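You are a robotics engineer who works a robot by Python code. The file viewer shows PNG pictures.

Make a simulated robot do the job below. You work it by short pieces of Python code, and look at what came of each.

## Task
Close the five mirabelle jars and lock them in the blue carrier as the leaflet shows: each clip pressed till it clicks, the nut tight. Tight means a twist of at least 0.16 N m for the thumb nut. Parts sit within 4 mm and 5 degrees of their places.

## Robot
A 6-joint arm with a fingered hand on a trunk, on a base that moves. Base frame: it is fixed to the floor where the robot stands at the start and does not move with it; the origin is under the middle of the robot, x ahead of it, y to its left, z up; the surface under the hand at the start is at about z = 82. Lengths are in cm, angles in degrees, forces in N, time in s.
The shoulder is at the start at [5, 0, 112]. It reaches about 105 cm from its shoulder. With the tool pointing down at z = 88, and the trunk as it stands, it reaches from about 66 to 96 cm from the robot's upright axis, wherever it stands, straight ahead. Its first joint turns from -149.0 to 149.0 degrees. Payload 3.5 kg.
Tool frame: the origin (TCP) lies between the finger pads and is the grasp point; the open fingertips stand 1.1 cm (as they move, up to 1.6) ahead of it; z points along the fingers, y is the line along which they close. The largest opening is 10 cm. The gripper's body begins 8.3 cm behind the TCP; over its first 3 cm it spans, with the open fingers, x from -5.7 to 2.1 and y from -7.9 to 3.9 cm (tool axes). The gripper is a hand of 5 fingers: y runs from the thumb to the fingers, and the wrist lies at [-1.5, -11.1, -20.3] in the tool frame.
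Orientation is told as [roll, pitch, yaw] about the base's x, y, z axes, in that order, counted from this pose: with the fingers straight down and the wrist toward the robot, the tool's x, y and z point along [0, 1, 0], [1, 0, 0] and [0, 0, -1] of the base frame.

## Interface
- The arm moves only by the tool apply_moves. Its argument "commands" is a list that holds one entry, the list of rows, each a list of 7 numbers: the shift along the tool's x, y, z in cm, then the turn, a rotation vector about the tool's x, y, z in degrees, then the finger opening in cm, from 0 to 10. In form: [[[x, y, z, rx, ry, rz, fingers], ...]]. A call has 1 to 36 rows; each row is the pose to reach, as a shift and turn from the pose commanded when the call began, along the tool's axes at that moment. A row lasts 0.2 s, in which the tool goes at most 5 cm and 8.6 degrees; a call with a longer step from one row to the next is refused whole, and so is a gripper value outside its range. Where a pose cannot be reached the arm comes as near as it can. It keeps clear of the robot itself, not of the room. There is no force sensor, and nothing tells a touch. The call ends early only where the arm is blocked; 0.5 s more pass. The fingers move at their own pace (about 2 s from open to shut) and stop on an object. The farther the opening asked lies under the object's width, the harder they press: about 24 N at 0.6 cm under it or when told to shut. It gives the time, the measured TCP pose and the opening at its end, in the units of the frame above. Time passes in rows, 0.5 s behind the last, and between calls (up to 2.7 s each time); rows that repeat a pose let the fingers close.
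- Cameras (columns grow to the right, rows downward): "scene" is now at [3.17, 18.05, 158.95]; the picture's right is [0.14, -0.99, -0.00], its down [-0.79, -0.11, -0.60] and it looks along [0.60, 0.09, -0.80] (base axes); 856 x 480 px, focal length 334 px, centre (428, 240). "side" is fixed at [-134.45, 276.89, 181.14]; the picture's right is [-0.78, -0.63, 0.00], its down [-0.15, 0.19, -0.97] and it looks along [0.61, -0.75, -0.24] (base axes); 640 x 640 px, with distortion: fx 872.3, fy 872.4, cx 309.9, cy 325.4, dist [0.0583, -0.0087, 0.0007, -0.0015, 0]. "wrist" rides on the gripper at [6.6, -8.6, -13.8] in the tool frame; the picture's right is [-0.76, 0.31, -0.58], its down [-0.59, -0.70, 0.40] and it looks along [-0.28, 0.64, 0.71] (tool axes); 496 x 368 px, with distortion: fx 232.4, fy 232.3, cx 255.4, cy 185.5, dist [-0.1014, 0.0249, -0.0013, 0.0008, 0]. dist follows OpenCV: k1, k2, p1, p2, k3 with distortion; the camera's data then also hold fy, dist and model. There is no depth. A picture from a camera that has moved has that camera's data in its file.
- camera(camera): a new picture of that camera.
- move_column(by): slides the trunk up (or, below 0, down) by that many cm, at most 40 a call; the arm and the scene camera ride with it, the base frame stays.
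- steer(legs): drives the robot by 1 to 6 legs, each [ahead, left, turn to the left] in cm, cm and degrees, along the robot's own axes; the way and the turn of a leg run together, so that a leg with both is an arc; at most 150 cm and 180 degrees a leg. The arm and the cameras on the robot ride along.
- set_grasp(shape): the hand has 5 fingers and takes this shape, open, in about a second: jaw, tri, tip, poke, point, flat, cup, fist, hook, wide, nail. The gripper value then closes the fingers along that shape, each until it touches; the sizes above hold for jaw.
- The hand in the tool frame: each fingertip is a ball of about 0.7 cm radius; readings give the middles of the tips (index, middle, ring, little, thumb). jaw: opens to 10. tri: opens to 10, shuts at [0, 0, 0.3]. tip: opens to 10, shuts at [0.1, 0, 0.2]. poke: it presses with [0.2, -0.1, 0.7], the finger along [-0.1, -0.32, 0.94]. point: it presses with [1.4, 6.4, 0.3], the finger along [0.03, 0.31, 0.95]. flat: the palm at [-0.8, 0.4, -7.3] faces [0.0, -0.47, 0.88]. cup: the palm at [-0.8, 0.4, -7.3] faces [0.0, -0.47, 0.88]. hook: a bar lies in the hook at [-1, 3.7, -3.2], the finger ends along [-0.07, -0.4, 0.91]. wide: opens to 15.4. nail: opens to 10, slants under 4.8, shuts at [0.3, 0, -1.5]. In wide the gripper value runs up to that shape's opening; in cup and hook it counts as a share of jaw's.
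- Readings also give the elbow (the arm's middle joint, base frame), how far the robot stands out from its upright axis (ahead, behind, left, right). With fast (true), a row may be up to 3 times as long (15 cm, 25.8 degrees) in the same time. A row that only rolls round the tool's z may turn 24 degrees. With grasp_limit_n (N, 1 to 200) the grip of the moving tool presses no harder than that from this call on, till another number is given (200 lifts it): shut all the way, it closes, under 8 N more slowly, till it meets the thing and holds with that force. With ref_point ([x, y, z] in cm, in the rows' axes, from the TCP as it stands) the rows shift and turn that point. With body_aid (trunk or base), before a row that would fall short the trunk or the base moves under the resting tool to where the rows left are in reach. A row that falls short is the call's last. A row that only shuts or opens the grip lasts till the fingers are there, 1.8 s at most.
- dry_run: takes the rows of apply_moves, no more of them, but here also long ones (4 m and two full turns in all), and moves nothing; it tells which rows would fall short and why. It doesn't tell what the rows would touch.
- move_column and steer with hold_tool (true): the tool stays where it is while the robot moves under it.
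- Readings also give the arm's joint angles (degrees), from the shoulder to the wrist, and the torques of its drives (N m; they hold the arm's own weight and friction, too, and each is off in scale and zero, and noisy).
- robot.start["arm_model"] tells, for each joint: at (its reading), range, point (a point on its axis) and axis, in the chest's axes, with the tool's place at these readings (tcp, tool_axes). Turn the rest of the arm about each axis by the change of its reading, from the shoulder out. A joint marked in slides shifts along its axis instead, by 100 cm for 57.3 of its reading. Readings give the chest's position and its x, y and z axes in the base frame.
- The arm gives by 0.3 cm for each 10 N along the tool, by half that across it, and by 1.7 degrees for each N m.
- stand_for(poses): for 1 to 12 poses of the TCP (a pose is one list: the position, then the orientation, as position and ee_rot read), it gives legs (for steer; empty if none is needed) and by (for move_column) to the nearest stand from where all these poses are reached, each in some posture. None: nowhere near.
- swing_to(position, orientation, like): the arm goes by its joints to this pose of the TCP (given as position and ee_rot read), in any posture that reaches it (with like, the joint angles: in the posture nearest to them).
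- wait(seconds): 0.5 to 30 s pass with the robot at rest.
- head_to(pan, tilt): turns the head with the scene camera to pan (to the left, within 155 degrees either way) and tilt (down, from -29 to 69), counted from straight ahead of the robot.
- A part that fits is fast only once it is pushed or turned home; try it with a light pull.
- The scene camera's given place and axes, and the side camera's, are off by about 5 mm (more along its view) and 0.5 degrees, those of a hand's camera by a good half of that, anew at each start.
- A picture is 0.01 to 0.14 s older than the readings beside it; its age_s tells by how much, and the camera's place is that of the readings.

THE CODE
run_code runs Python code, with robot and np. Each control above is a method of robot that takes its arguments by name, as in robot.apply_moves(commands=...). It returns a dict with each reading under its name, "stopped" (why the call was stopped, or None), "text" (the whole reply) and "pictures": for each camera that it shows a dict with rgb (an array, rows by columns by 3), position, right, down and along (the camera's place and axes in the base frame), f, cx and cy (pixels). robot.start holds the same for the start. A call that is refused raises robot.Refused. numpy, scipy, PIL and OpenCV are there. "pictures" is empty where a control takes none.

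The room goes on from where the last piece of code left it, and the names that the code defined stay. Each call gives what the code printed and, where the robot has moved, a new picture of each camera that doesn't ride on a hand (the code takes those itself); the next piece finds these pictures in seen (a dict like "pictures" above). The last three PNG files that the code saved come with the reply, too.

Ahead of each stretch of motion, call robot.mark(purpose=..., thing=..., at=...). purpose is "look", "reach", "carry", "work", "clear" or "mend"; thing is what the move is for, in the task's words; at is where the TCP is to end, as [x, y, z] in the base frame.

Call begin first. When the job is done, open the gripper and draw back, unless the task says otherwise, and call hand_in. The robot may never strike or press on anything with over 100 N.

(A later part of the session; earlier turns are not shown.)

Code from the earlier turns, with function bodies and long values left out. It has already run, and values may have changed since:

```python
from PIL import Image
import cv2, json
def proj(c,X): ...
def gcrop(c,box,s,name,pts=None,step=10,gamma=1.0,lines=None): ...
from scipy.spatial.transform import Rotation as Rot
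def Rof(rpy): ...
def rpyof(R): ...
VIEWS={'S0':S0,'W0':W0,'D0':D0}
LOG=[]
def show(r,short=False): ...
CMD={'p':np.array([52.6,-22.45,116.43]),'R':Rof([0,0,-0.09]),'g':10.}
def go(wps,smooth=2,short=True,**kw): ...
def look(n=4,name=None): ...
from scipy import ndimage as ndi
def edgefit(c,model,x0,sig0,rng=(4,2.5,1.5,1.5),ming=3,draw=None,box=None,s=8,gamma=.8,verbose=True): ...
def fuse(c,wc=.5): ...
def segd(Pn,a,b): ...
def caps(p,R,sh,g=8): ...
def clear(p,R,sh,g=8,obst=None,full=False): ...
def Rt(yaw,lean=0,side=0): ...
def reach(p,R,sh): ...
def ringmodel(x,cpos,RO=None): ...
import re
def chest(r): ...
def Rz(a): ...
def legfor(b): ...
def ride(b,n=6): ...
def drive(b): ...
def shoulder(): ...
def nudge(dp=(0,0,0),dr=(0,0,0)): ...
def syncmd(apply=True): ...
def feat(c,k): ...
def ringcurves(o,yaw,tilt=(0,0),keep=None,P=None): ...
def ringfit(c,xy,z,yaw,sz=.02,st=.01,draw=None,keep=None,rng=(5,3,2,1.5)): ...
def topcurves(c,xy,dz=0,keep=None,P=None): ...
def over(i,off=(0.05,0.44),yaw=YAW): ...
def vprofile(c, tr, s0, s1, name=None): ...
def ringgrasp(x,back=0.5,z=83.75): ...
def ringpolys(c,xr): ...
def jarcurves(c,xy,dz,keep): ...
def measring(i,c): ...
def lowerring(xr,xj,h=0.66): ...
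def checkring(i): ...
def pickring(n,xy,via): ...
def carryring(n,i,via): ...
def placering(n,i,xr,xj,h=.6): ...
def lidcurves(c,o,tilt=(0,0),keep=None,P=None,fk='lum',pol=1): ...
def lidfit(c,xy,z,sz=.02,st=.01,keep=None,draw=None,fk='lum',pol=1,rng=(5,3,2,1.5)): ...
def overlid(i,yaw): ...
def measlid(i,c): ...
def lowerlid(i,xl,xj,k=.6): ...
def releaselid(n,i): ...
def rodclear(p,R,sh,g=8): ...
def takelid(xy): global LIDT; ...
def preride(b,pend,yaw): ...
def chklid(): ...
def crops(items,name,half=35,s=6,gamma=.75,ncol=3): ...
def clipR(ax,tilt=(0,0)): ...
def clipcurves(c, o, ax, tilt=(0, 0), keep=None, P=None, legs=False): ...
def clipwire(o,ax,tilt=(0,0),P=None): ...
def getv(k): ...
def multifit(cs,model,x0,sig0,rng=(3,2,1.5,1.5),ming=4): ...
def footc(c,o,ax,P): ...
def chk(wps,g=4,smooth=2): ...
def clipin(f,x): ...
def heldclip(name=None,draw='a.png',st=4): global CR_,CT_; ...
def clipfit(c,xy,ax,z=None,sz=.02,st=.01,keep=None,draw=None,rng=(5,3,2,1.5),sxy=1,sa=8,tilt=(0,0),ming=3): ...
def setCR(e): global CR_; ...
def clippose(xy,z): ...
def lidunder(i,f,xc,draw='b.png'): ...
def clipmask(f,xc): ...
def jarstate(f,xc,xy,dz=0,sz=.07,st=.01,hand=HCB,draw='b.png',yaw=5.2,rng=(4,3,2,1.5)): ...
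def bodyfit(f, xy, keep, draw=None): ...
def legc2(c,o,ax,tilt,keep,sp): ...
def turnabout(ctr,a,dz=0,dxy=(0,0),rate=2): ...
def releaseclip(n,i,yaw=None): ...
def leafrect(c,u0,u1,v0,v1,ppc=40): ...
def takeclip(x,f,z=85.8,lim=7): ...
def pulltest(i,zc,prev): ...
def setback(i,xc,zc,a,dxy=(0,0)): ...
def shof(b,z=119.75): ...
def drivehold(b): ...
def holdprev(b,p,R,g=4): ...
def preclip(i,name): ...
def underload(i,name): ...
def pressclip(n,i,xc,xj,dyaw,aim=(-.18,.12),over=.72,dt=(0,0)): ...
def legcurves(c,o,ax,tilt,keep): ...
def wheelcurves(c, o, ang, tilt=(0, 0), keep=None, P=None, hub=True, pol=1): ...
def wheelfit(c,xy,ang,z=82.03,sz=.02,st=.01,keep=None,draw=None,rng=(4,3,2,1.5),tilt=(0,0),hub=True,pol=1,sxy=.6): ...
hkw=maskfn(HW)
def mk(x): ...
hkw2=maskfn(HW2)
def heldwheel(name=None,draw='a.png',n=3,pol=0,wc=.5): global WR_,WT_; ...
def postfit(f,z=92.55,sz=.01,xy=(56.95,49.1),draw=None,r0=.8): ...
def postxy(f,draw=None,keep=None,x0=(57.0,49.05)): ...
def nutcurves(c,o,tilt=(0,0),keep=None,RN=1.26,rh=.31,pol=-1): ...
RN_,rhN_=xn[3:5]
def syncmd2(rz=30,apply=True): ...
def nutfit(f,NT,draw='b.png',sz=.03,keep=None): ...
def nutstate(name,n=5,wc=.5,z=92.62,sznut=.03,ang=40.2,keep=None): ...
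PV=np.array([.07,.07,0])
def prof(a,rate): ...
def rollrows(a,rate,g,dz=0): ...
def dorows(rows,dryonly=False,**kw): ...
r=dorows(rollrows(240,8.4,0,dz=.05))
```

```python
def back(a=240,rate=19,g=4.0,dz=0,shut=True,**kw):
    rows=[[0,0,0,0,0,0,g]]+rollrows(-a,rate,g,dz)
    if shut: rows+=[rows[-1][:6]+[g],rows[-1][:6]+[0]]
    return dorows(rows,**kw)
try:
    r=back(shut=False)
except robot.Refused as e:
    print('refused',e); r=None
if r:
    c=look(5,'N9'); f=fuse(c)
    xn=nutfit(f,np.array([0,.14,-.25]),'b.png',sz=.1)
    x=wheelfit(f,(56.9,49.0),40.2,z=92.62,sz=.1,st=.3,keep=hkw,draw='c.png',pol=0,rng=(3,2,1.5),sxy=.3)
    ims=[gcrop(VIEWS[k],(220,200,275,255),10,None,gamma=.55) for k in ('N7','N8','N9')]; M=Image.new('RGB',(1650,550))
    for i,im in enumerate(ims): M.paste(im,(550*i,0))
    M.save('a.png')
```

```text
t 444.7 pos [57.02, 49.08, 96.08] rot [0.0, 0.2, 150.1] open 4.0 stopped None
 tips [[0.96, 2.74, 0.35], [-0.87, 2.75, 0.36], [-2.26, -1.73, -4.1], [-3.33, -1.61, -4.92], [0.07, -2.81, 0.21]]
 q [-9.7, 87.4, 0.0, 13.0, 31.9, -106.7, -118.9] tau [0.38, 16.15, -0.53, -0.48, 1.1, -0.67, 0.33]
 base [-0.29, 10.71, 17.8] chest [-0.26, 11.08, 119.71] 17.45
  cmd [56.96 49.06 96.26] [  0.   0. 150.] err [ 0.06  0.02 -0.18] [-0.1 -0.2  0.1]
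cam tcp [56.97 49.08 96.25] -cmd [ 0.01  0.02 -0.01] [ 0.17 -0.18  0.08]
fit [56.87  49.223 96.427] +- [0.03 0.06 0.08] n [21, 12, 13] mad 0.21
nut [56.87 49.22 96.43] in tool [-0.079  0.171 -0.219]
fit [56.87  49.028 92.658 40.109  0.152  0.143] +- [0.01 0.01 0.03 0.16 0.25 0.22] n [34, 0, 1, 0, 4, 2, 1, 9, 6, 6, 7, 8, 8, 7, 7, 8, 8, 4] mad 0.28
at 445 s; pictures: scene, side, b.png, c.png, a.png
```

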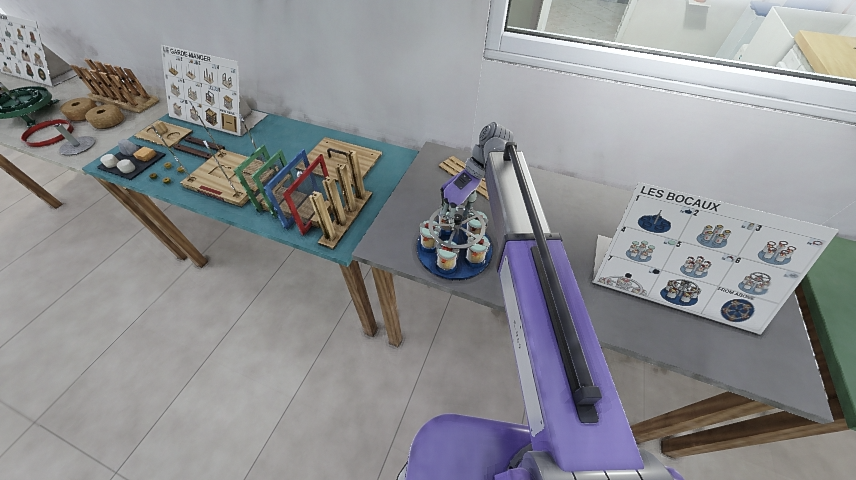

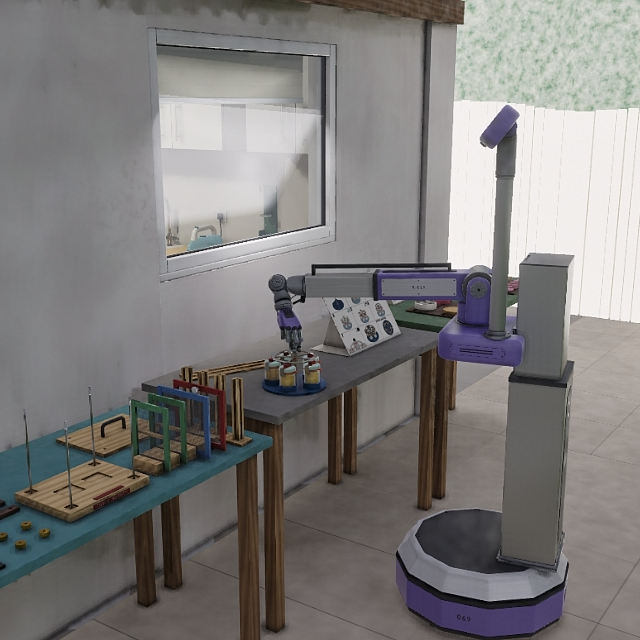

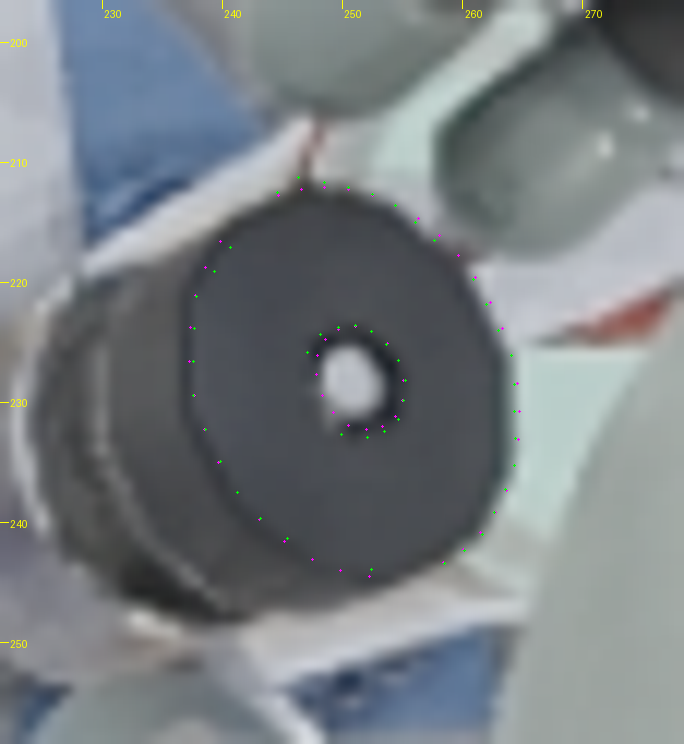

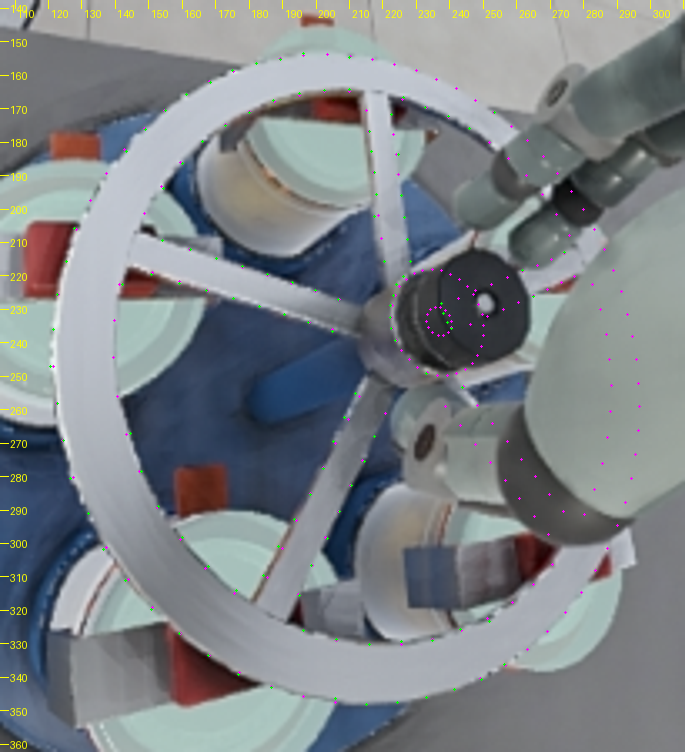

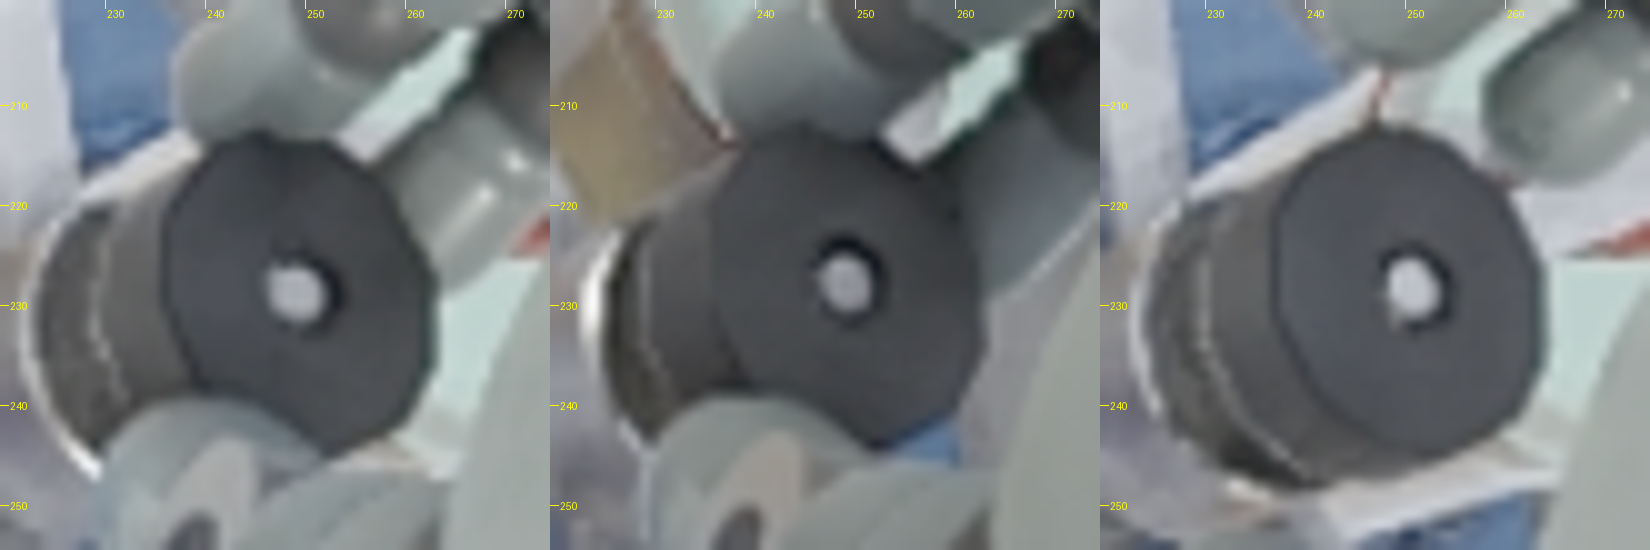

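```python
def stroke(a=240,rate=12,dz=.08,lim=8,close=True):
    rows=([[0,0,0,0,0,0,0]] if close else [])+rollrows(a,rate,0,dz)
    return dorows(rows,grasp_limit_n=lim)
def tipfit(f,xn,draw=None):
    # bright rod tip: height along the nut's axis
    uv0=proj(f,xn)[0]; g=f['rgb'].astype(float).mean(2); u0,v0=np.round(uv0).astype(int); w=g[v0-6:v0+7,u0-6:u0+8]; yy,xx=np.mgrid[-6:7,-6:8]
    wt=np.clip(w-(np.median(w)+w.max())/2,0,None); wt=np.minimum(wt,wt.max()*.5)
    uv=np.array([u0+(wt*xx).sum()/wt.sum(),v0+(wt*yy).sum()/wt.sum()]); d=proj(f,xn+[0,0,1])[0]-uv0
    return uv,(uv-uv0)@d/(d@d)
def nutrim(f,NT=np.array([0,.14,-.2]),draw='b.png'):
    xn=edgefit(f,lambda x:nutcurves(f,x[:3],RN=RN_,rh=rhN_,pol=0)[:2],f['p']+f['R']@NT,[.3,.3,.03],rng=(2.5,2,1.5),draw=draw,gamma=.6,verbose=False)
    uv,h=tipfit(f,xn); print('nut in tool',(f['R'].T@(xn-f['p'])).round(2),'tip',uv.round(2),'tip over nut top',round(h,3)); return xn,h
for k in ('N7','N8','N9'): nutrim(fuse(VIEWS[k],.1),draw=None)
r=stroke()
c=look(5,'N10'); f=fuse(c,.2); xn,h=nutrim(f)
x=wheelfit(f,(56.8,49.0),40.2,z=92.62,sz=.1,st=.3,keep=hkw2,draw='c.png',pol=0,rng=(3,2,1.5),sxy=.3)
```

```text
nut in tool [-0.03  0.11 -0.19] tip [249.09 228.68] tip over nut top -0.162
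nut in tool [ 0.04  0.12 -0.2 ] tip [249.13 227.74] tip over nut top -0.084
nut in tool [-0.09  0.19 -0.2 ] tip [250.57 228.15] tip over nut top -0.111
t 450.5 pos [56.72, 49.21, 96.17] rot [0.1, -0.1, -90.2] open 1.93 stopped None
 tips [[0.83, 1.76, 0.43], [-0.94, 1.65, 0.39], [-2.28, -1.87, -5.49], [-3.22, -1.69, -6.22], [0.07, -1.71, 0.17]]
 q [-25.8, 87.4, 0.0, 12.5, -28.3, -112.1, 128.5] tau [-1.9, 15.47, -0.56, -1.05, 0.43, -0.89, 0.16]
 base [-0.29, 10.71, 17.8] chest [-0.26, 11.08, 119.71] 17.45
  cmd [56.79 49.1  96.18] [  0.   0. -90.] err [-0.07  0.11 -0.01] [-0.1 -0.1 -0.2]
cam tcp [56.79 49.29 96.25] -cmd [0.   0.18 0.07] [-0.04 -0.04 -0.23]
nut in tool [-0.05  0.2  -0.2 ] tip [250.34 227.34] tip over nut top -0.08
fit [56.675 48.971 92.599 40.319 -0.142  0.082] +- [0.01 0.01 0.02 0.17 0.2  0.24] n [40, 9, 8, 6, 7, 5, 8, 0, 0, 0, 9, 0, 0, 10, 8, 8, 3, 1] mad 0.28
at 450 s; pictures: scene, side, b.png, c.png
```

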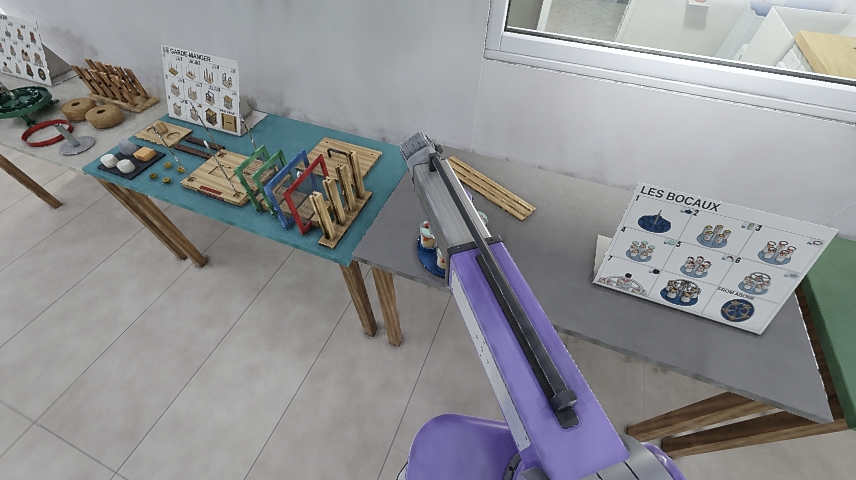

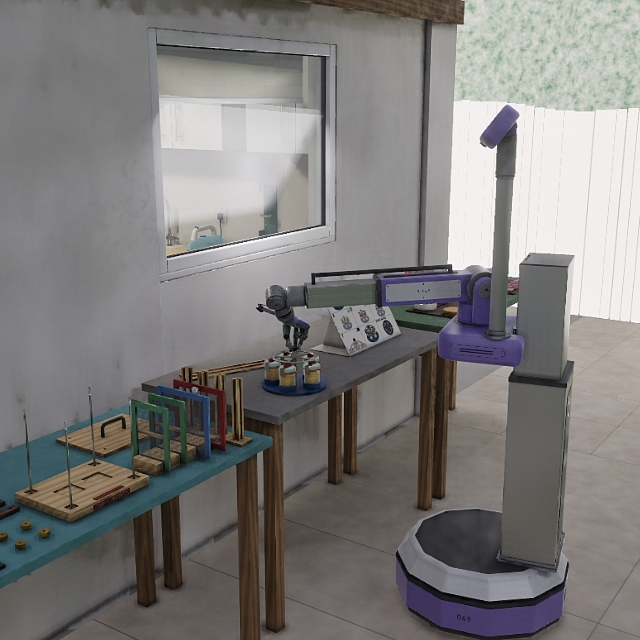

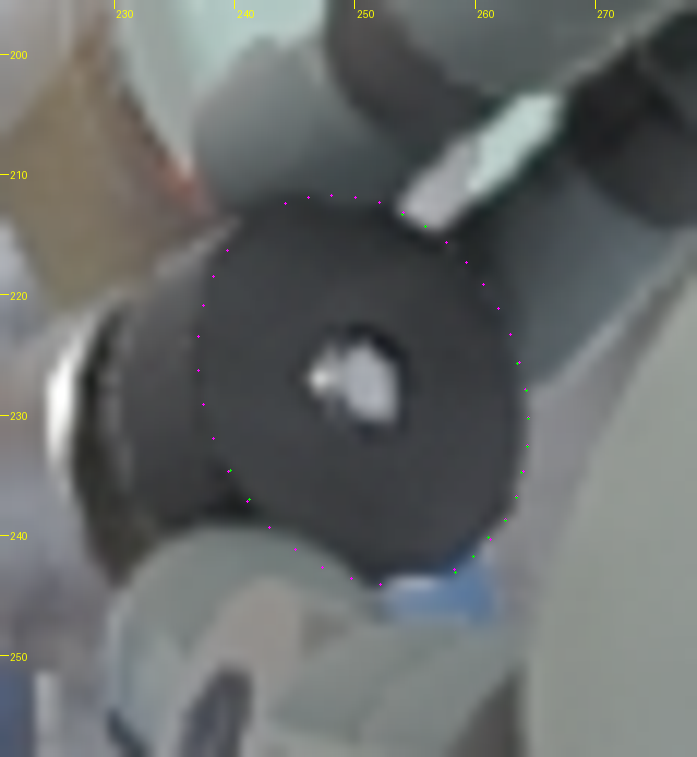

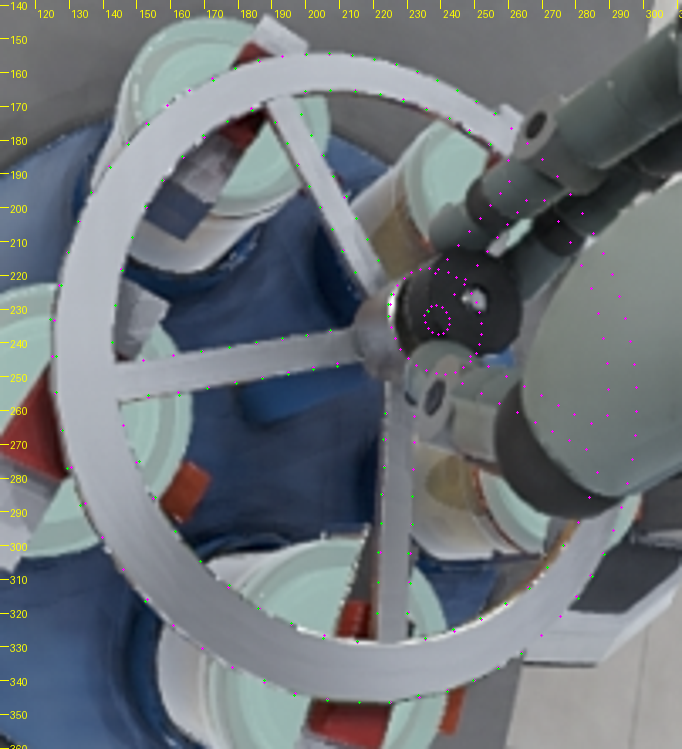

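```python
def rimpts(f,xn):
    g=ndi.gaussian_filter(f['rgb'].astype(float).mean(2),.3); A=np.radians(np.arange(0,360,3.)); rs=np.arange(1.05,1.5,.01); out=[]
    for a in A:
        d=f['R']@np.array([np.cos(a),np.sin(a),0]); d[2]=0
        uv=proj(f,xn+rs[:,None]*d); v=ndi.map_coordinates(g,[uv[:,1],uv[:,0]],order=3); gr=np.abs(v[6:]-v[:-6]); k=gr.argmax()
        out.append((np.degrees(a),rs[3:-3][k],gr[k]))
    return np.array(out)
def phase(f,xn,ax=None):
    o=rimpts(f,xn); ok=(o[:,2]>2.5)&(np.abs(o[:,1]-1.255)<.09); a=np.radians(o[ok,0]); w=np.minimum(o[ok,2],8)/8
    Xm=np.stack([np.ones_like(a),np.cos(a),np.sin(a),np.cos(2*a),np.sin(2*a),np.cos(12*a),np.sin(12*a)],1); y=o[ok,1]
    for it in range(4):
        b=np.linalg.lstsq(Xm*w[:,None],y*w,rcond=None)[0]; e=y-Xm@b; w=np.minimum(o[ok,2],8)/8/np.sqrt(1+(e/.015)**2)
    return round(np.degrees(np.arctan2(b[6],b[5]))/12%30,1),round(np.hypot(b[5],b[6]),3),int(ok.sum())
for k in ('N2','N3','N4','N5','N6','N7','N8','N9','N10'):
    ff=fuse(VIEWS[k],.2); xq,_=nutrim(ff,draw=None); print('   ',k,'corner phase (tool, cw from above), amp, n',phase(ff,xq))
ims=[gcrop(VIEWS[k],(220,200,275,255),10,None,gamma=.5) for k in ('N8','N9','N10')]; M=Image.new('RGB',(1650,550))
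for i,im in enumerate(ims): M.paste(im,(550*i,0))
M.save('a.png')
```

```text
nut in tool [ 0.05 -0.05 -0.19] tip [244.13 230.58] tip over nut top -0.573
    N2 corner phase (tool, cw from above), amp, n (np.float64(26.7), np.float64(0.01), 105)
nut in tool [ 0.03  0.11 -0.19] tip [245.58 229.  ] tip over nut top -0.509
    N3 corner phase (tool, cw from above), amp, n (np.float64(26.1), np.float64(0.015), 96)
nut in tool [ 0.06  0.1  -0.19] tip [250.79 232.11] tip over nut top -0.087
    N4 corner phase (tool, cw from above), amp, n (np.float64(24.7), np.float64(0.015), 86)
nut in tool [ 0.07  0.11 -0.19] tip [247.99 231.31] tip over nut top -0.339
    N5 corner phase (tool, cw from above), amp, n (np.float64(25.6), np.float64(0.015), 81)
nut in tool [ 0.01  0.11 -0.19] tip [248.23 230.54] tip over nut top -0.323
    N6 corner phase (tool, cw from above), amp, n (np.float64(24.7), np.float64(0.012), 87)
nut in tool [-0.03  0.11 -0.19] tip [249.09 228.68] tip over nut top -0.162
    N7 corner phase (tool, cw from above), amp, n (np.float64(23.6), np.float64(0.012), 98)
nut in tool [ 0.04  0.12 -0.2 ] tip [249.13 227.74] tip over nut top -0.084
    N8 corner phase (tool, cw from above), amp, n (np.float64(22.8), np.float64(0.01), 86)
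nut in tool [-0.09  0.19 -0.2 ] tip [250.57 228.15] tip over nut top -0.111
    N9 corner phase (tool, cw from above), amp, n (np.float64(21.2), np.float64(0.013), 97)
nut in tool [-0.05  0.2  -0.2 ] tip [250.34 227.34] tip over nut top -0.08
    N10 corner phase (tool, cw from above), amp, n (np.float64(6.9), np.float64(0.019), 98)
at 450 s; pictures: a.png
```

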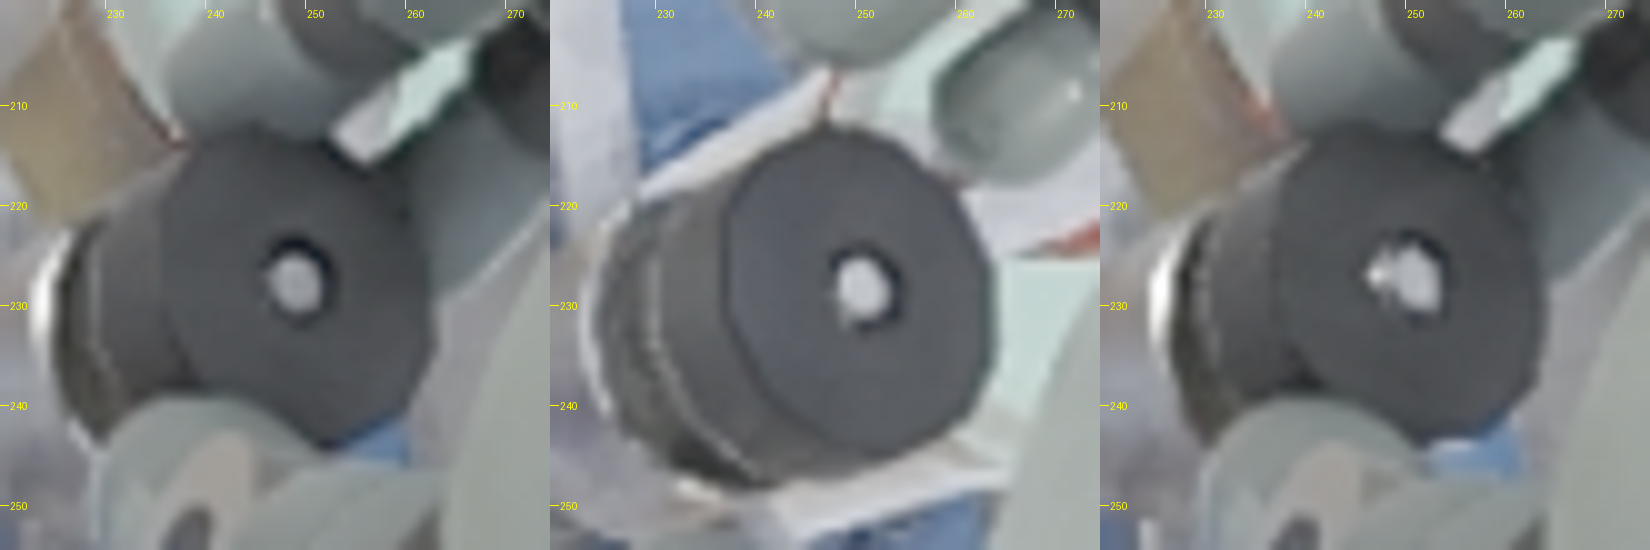

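```python
AM=robot.start['arm_model']
def rd(r,key): return np.array(json.loads(re.search(re.escape(key)+r': (\[.*\])',r['text']).group(1)))
def jac(r):
    q=rd(r,'joint angles'); C=rd(r,'chest axes').T; Rm=np.eye(3); t=np.zeros(3); ax=[];pt=[]
    for i in range(7):
        a=Rm@np.array(AM['axis'][i]); p=Rm@np.array(AM['point'][i])+t; ax.append(a); pt.append(p); d=q[i]-AM['at'][i]
        if AM['slides'][i]: t=t+a*d*100/57.3
        elif np.linalg.norm(a)>.5:
            Q=Rot.from_rotvec(a/np.linalg.norm(a)*np.radians(d)).as_matrix(); Rm=Q@Rm; t=Q@(t-p)+p
    tcp=Rm@np.array(AM['tcp'])+t; J=[]
    for i in (0,1,3,4,5,6):
        if AM['slides'][i]: J.append(np.r_[C@ax[i],0,0,0])
        else: J.append(np.r_[C@np.cross(ax[i],(tcp-pt[i])/100),C@ax[i]])
    return np.array(J),C@tcp+rd(r,'chest position')
SIG=np.array([.3,.3,.35,.04,.04,.05])
def wrench(r,tau0):
    J,_=jac(r); d=(rd(r,'joint torques')-tau0)[[0,1,3,4,5,6]]
    A=np.vstack([J/SIG[:,None],np.diag([1/10,1/10,1/10,1/.04,1/.04,1/2.])]); b=np.r_[d/SIG,np.zeros(6)]
    w=np.linalg.lstsq(A,b,rcond=None)[0]; sd=np.sqrt(np.diag(np.linalg.inv(A.T@A))); return w.round(2),sd.round(2)
rN10=LOG[-1]; print(jac(rN10)[1],rN10['position'])
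r0=dorows([[0,0,0,0,0,0,4.0]])
TAU_END=rd(r0,'joint torques')
print('stroke 2 end: force and torque by the hand (base axes)',wrench(rN10,TAU_END))
print('stroke 1 end',wrench(VIEWS['N8']['rd'],TAU_END))
c=look(5,'N11'); f=fuse(c,.5); xn,h=nutrim(f); print(phase(f,xn))
```

```text
[56.753 49.192 96.251] [56.72, 49.21, 96.17]
t 452.2 pos [56.7, 49.22, 96.15] rot [0.1, -0.1, -90.0] open 4.12 stopped None
 tips [[0.91, 2.67, 0.41], [-0.85, 2.67, 0.4], [-2.3, -1.68, -4.11], [-3.26, -1.61, -4.91], [-0.02, -2.77, 0.33]]
 q [-25.7, 87.4, 0.0, 12.5, -28.3, -111.9, 128.2] tau [-0.26, 15.81, -0.59, -0.48, -0.24, -0.69, 0.24]
 base [-0.29, 10.71, 17.8] chest [-0.29, 11.11, 119.71] 17.46
  cmd [56.79 49.1  96.18] [  0.   0. -90.] err [-0.09  0.12 -0.03] [-0.1 -0.1  0. ]
stroke 2 end: force and torque by the hand (base axes) (array([-2.45,  1.77, -0.43,  0.01,  0.01, -0.04]), array([0.23, 0.27, 0.4 , 0.04, 0.04, 0.06]))
stroke 1 end (array([-1.01, -1.67, -3.17,  0.04, -0.07,  0.01]), array([0.23, 0.27, 0.4 , 0.04, 0.04, 0.06]))
cam tcp [56.8  49.16 96.26] -cmd [0.01 0.05 0.08] [0.01 0.11 0.06]
nut in tool [-0.03  0.24 -0.2 ] tip [250.34 226.84] tip over nut top -0.082
(np.float64(8.6), np.float64(0.011), 105)
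at 452 s; pictures: scene, side, b.png
```

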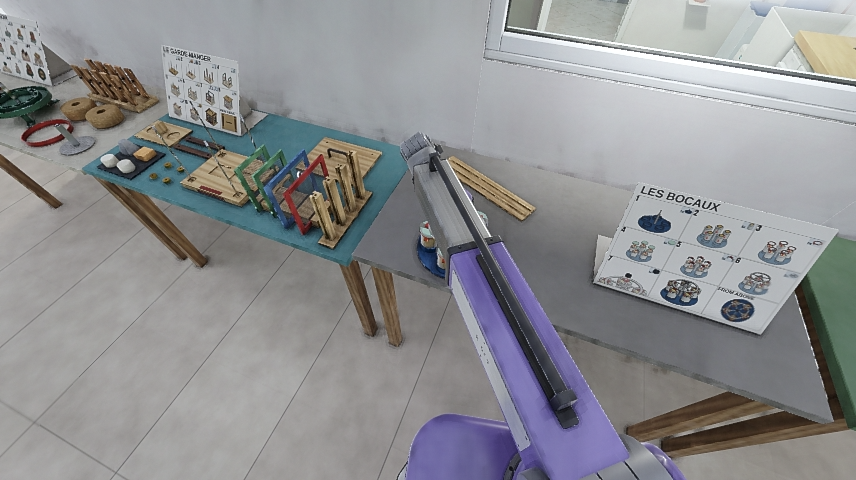

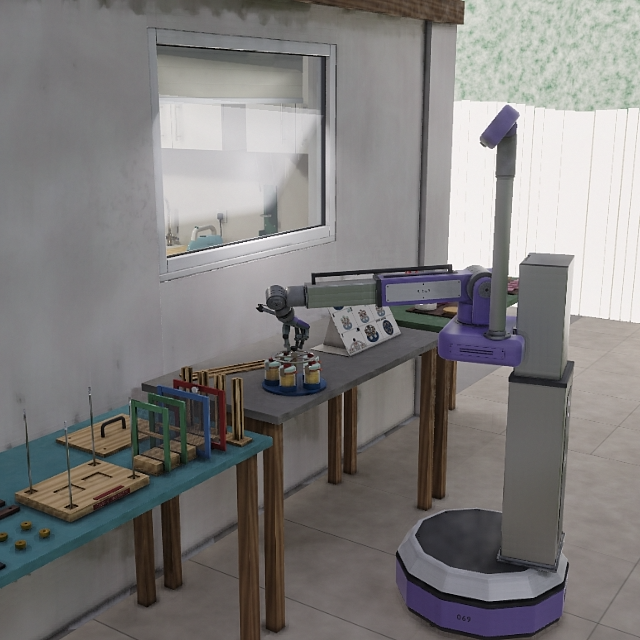

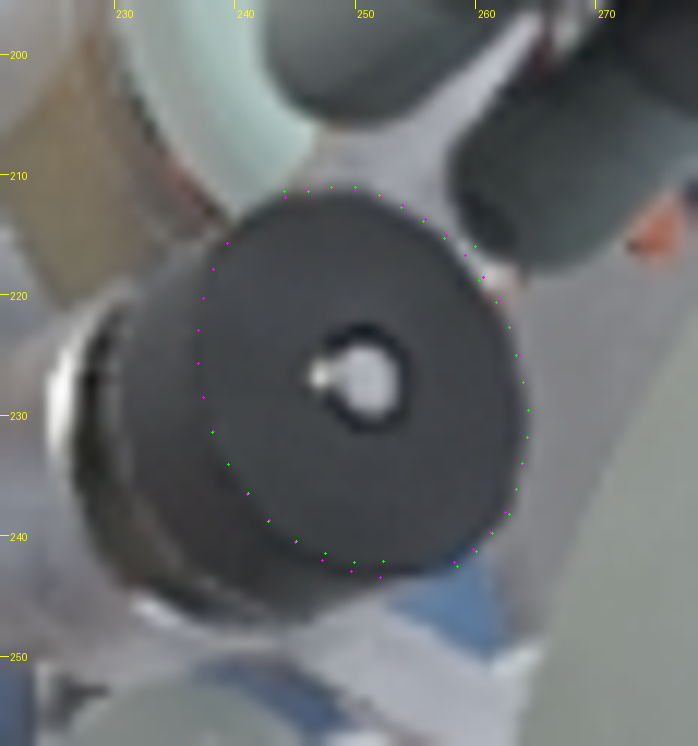

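```python
def backrows(a=240,rate=20,g=4.0,d=(0,0,0),openrow=True):
    an=prof(-a,rate); rows=[[0,0,0,0,0,0,g]] if openrow else []
    return rows+[[*[float(v*t/-a) for v in d],0,0,float(t),g] for t in an]
def state(name,keep=None,wc=.3):
    c=look(5,name); f=fuse(c,wc); xn,h=nutrim(f); print('phase',phase(f,xn))
    x=wheelfit(f,(56.8,49.0),40.2,z=92.62,sz=.1,st=.3,keep=keep or hkw2,draw='c.png',pol=0,rng=(3,2,1.5),sxy=.3,hub=False); return c,f,xn,x
d=Rz(-240)@np.array([-.06,.05,0])
r=dorows(backrows(d=d,openrow=False)); PV=PV+[.06,-.05,0]
TAU_START=rd(r,'joint torques')
c=look(5,'N12'); f=fuse(c,.5); xn,h=nutrim(f,draw='a.png'); print(phase(f,xn))
r=stroke(rate=14,dz=.07,lim=12)
print(wrench(r,TAU_END))
c,f,xn,x=state('N13')
```

```text
t 455.4 pos [57.03, 49.12, 96.14] rot [-0.2, 0.1, 150.1] open 4.18 stopped None
 tips [[0.91, 2.67, 0.41], [-0.85, 2.67, 0.4], [-2.3, -1.68, -4.11], [-3.3, -1.62, -4.88], [-0.02, -2.8, 0.16]]
 q [-9.8, 87.4, 0.0, 13.0, 31.8, -106.6, -118.9] tau [0.25, 16.45, -0.62, -1.24, 1.03, -0.72, 0.2]
 base [-0.29, 10.71, 17.8] chest [-0.27, 11.08, 119.71] 17.45
  cmd [56.95 49.14 96.18] [  0.   0. 150.] err [ 0.08 -0.02 -0.04] [ 0.1 -0.2  0.1]
cam tcp [57.06 49.1  96.09] -cmd [ 0.11 -0.04 -0.09] [ 0.13 -0.25  0.22]
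nut in tool [ 0.05  0.15 -0.2 ] tip [249.5 227.4] tip over nut top -0.047
(np.float64(8.9), np.float64(0.013), 91)
t 461.0 pos [56.75, 49.05, 96.02] rot [0.4, 0.2, -90.0] open 2.01 stopped None
 tips [[0.91, 1.69, 0.26], [-0.91, 1.39, 0.34], [-2.24, -1.84, -5.5], [-3.19, -1.7, -6.32], [0.04, -1.72, 0.32]]
 q [-25.8, 87.3, 0.0, 12.3, -28.3, -111.5, 128.4] tau [1.24, 15.82, -0.98, 0.35, -0.51, -0.23, 0.35]
 base [-0.29, 10.71, 17.8] chest [-0.27, 11.06, 119.7] 17.47
  cmd [56.73 49.05 96.11] [  0.   0. -90.] err [ 0.02 -0.   -0.09] [ 0.2 -0.4 -0. ]
(array([ 2.33, -0.52, -1.04,  0.04, -0.01, -0.02]), array([0.23, 0.27, 0.4 , 0.04, 0.04, 0.06]))
cam tcp [56.54 49.1  96.05] -cmd [-0.19  0.04 -0.06] [ 0.16 -0.23  0.17]
nut in tool [ 0.06  0.16 -0.2 ] tip [248.43 226.57] tip over nut top -0.13
phase (np.float64(2.1), np.float64(0.015), 94)
fit [56.717 48.896 92.564 40.15  -0.281  0.111] +- [0.01 0.01 0.02 0.17 0.2  0.25] n [48, 9, 6, 6, 7, 5, 7, 0, 0, 0, 9, 0, 0, 10, 8, 8] mad 0.34
at 461 s; pictures: scene, side, a.png, b.png, c.png
```

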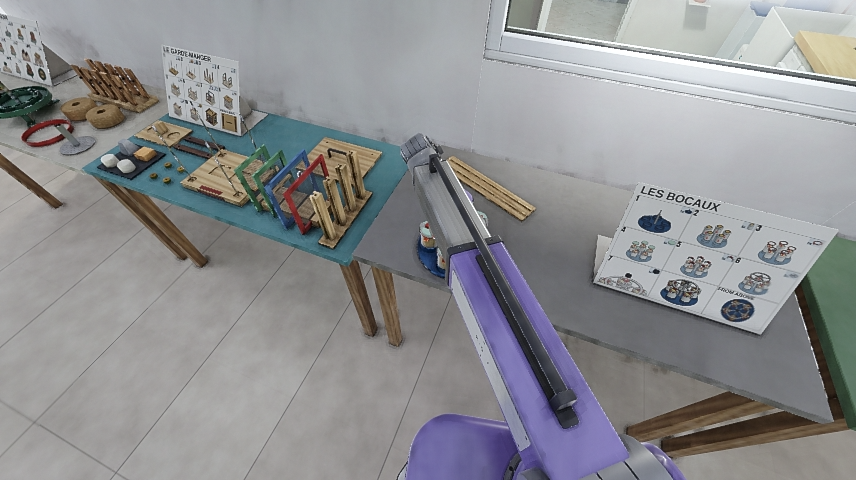

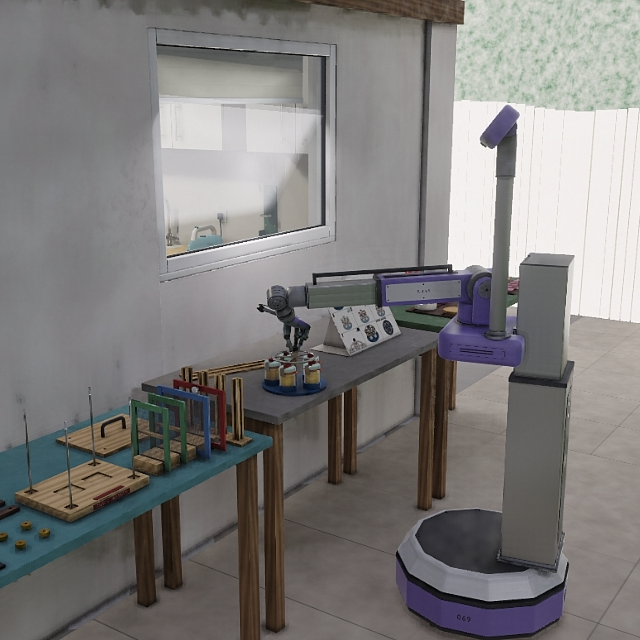

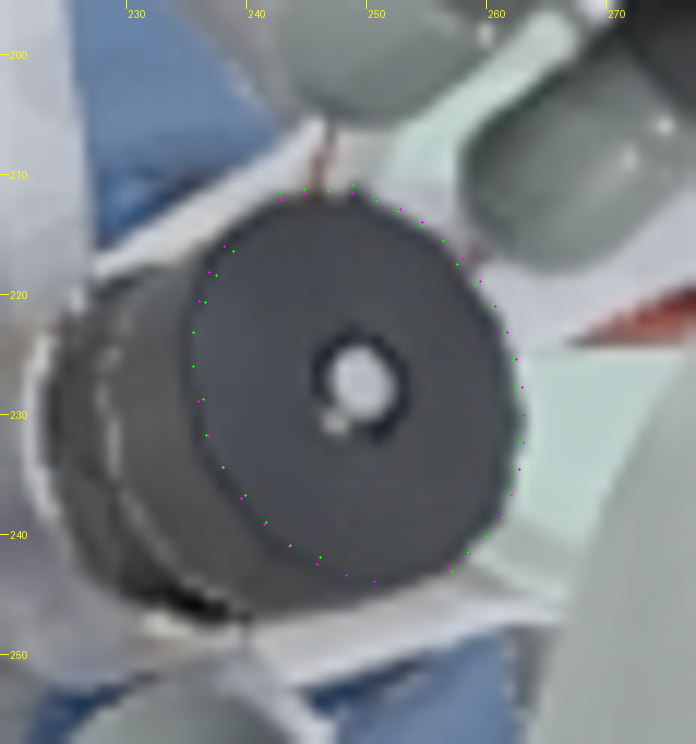

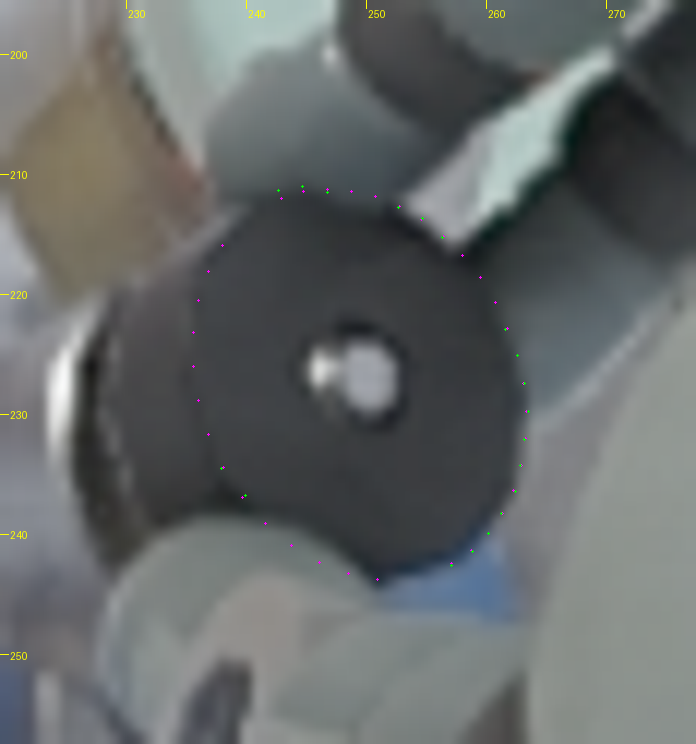

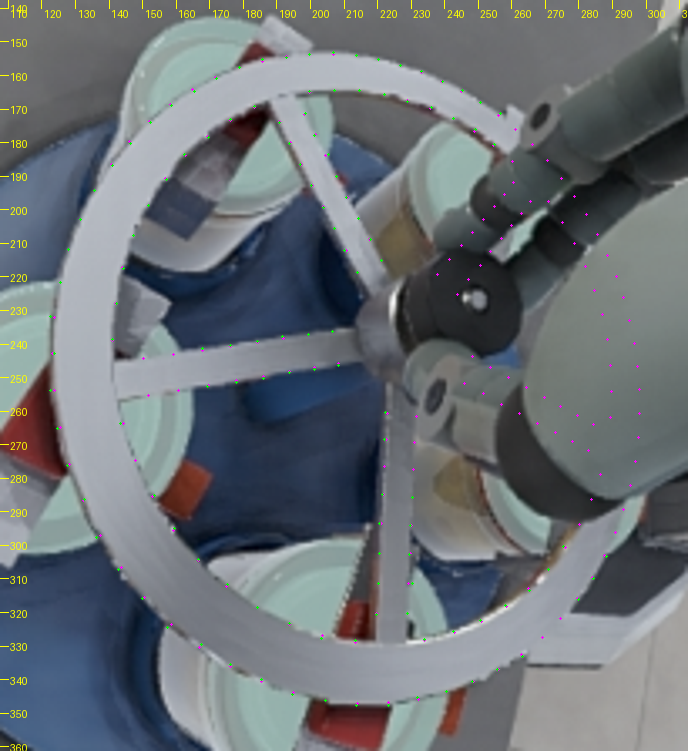

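```python
d=Rz(-240)@np.array([.03,-.01,0])
r=dorows(backrows(d=d)); PV=PV+[-.03,.01,0]
TS2=rd(r,'joint torques')
c=look(5,'N14'); f=fuse(c,.5); xn,h=nutrim(f,draw='a.png'); print(phase(f,xn))
r=stroke(rate=14,dz=.06,lim=12)
print(wrench(r,TAU_END))
c,f,xn,x=state('N15')
```

```text
t 465.3 pos [56.79, 49.16, 96.07] rot [-0.2, -0.1, 150.0] open 4.0 stopped None
 tips [[0.84, 2.65, 0.37], [-0.99, 2.78, 0.38], [-2.44, -1.73, -4.11], [-3.4, -1.6, -4.94], [0.04, -2.81, 0.31]]
 q [-9.8, 87.3, 0.0, 13.0, 32.0, -106.6, -118.9] tau [0.25, 15.86, -0.56, -1.33, 1.12, -0.51, 0.24]
 base [-0.29, 10.71, 17.8] chest [-0.22, 11.03, 119.7] 17.45
  cmd [56.94 49.11 96.11] [  0.   0. 150.] err [-0.15  0.05 -0.04] [ 0.2 -0.  -0. ]
cam tcp [56.85 49.16 96.08] -cmd [-0.09  0.06 -0.03] [ 0.22 -0.07  0.02]
nut in tool [ 0.01  0.11 -0.19] tip [248.98 228.29] tip over nut top -0.141
(np.float64(29.0), np.float64(0.014), 86)
t 470.9 pos [56.6, 49.06, 96.05] rot [0.5, -0.1, -90.1] open 1.74 stopped None
 tips [[0.94, 1.48, 0.42], [-0.89, 1.28, 0.46], [-2.25, -1.81, -5.48], [-3.2, -1.7, -6.27], [-0.03, -1.88, 0.17]]
 q [-25.8, 87.2, 0.0, 12.3, -28.4, -111.5, 128.6] tau [0.14, 16.12, -0.51, 2.48, -0.09, 0.09, 0.38]
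 base [-0.29, 10.71, 17.8] chest [-0.27, 11.03, 119.7] 17.46
  cmd [56.76 49.06 96.05] [  0.   0. -90.] err [-0.16 -0.   -0.  ] [-0.1 -0.5 -0.1]
(array([ 2.44,  2.16, -1.29,  0.04,  0.01, -0.13]), array([0.23, 0.27, 0.4 , 0.04, 0.04, 0.06]))
cam tcp [56.69 48.97 96.12] -cmd [-0.07 -0.1   0.07] [-0.   -0.49  0.03]
nut in tool [ 0.06  0.12 -0.2 ] tip [246.22 226.66] tip over nut top -0.321
phase (np.float64(5.1), np.float64(0.027), 87)
fit [56.733 48.935 92.679 40.152 -0.315  0.056] +- [0.01 0.01 0.02 0.17 0.2  0.24] n [46, 8, 7, 6, 7, 5, 8, 0, 0, 0, 8, 0, 0, 10, 8, 8] mad 0.27
at 471 s; pictures: scene, side, a.png, b.png, c.png
```

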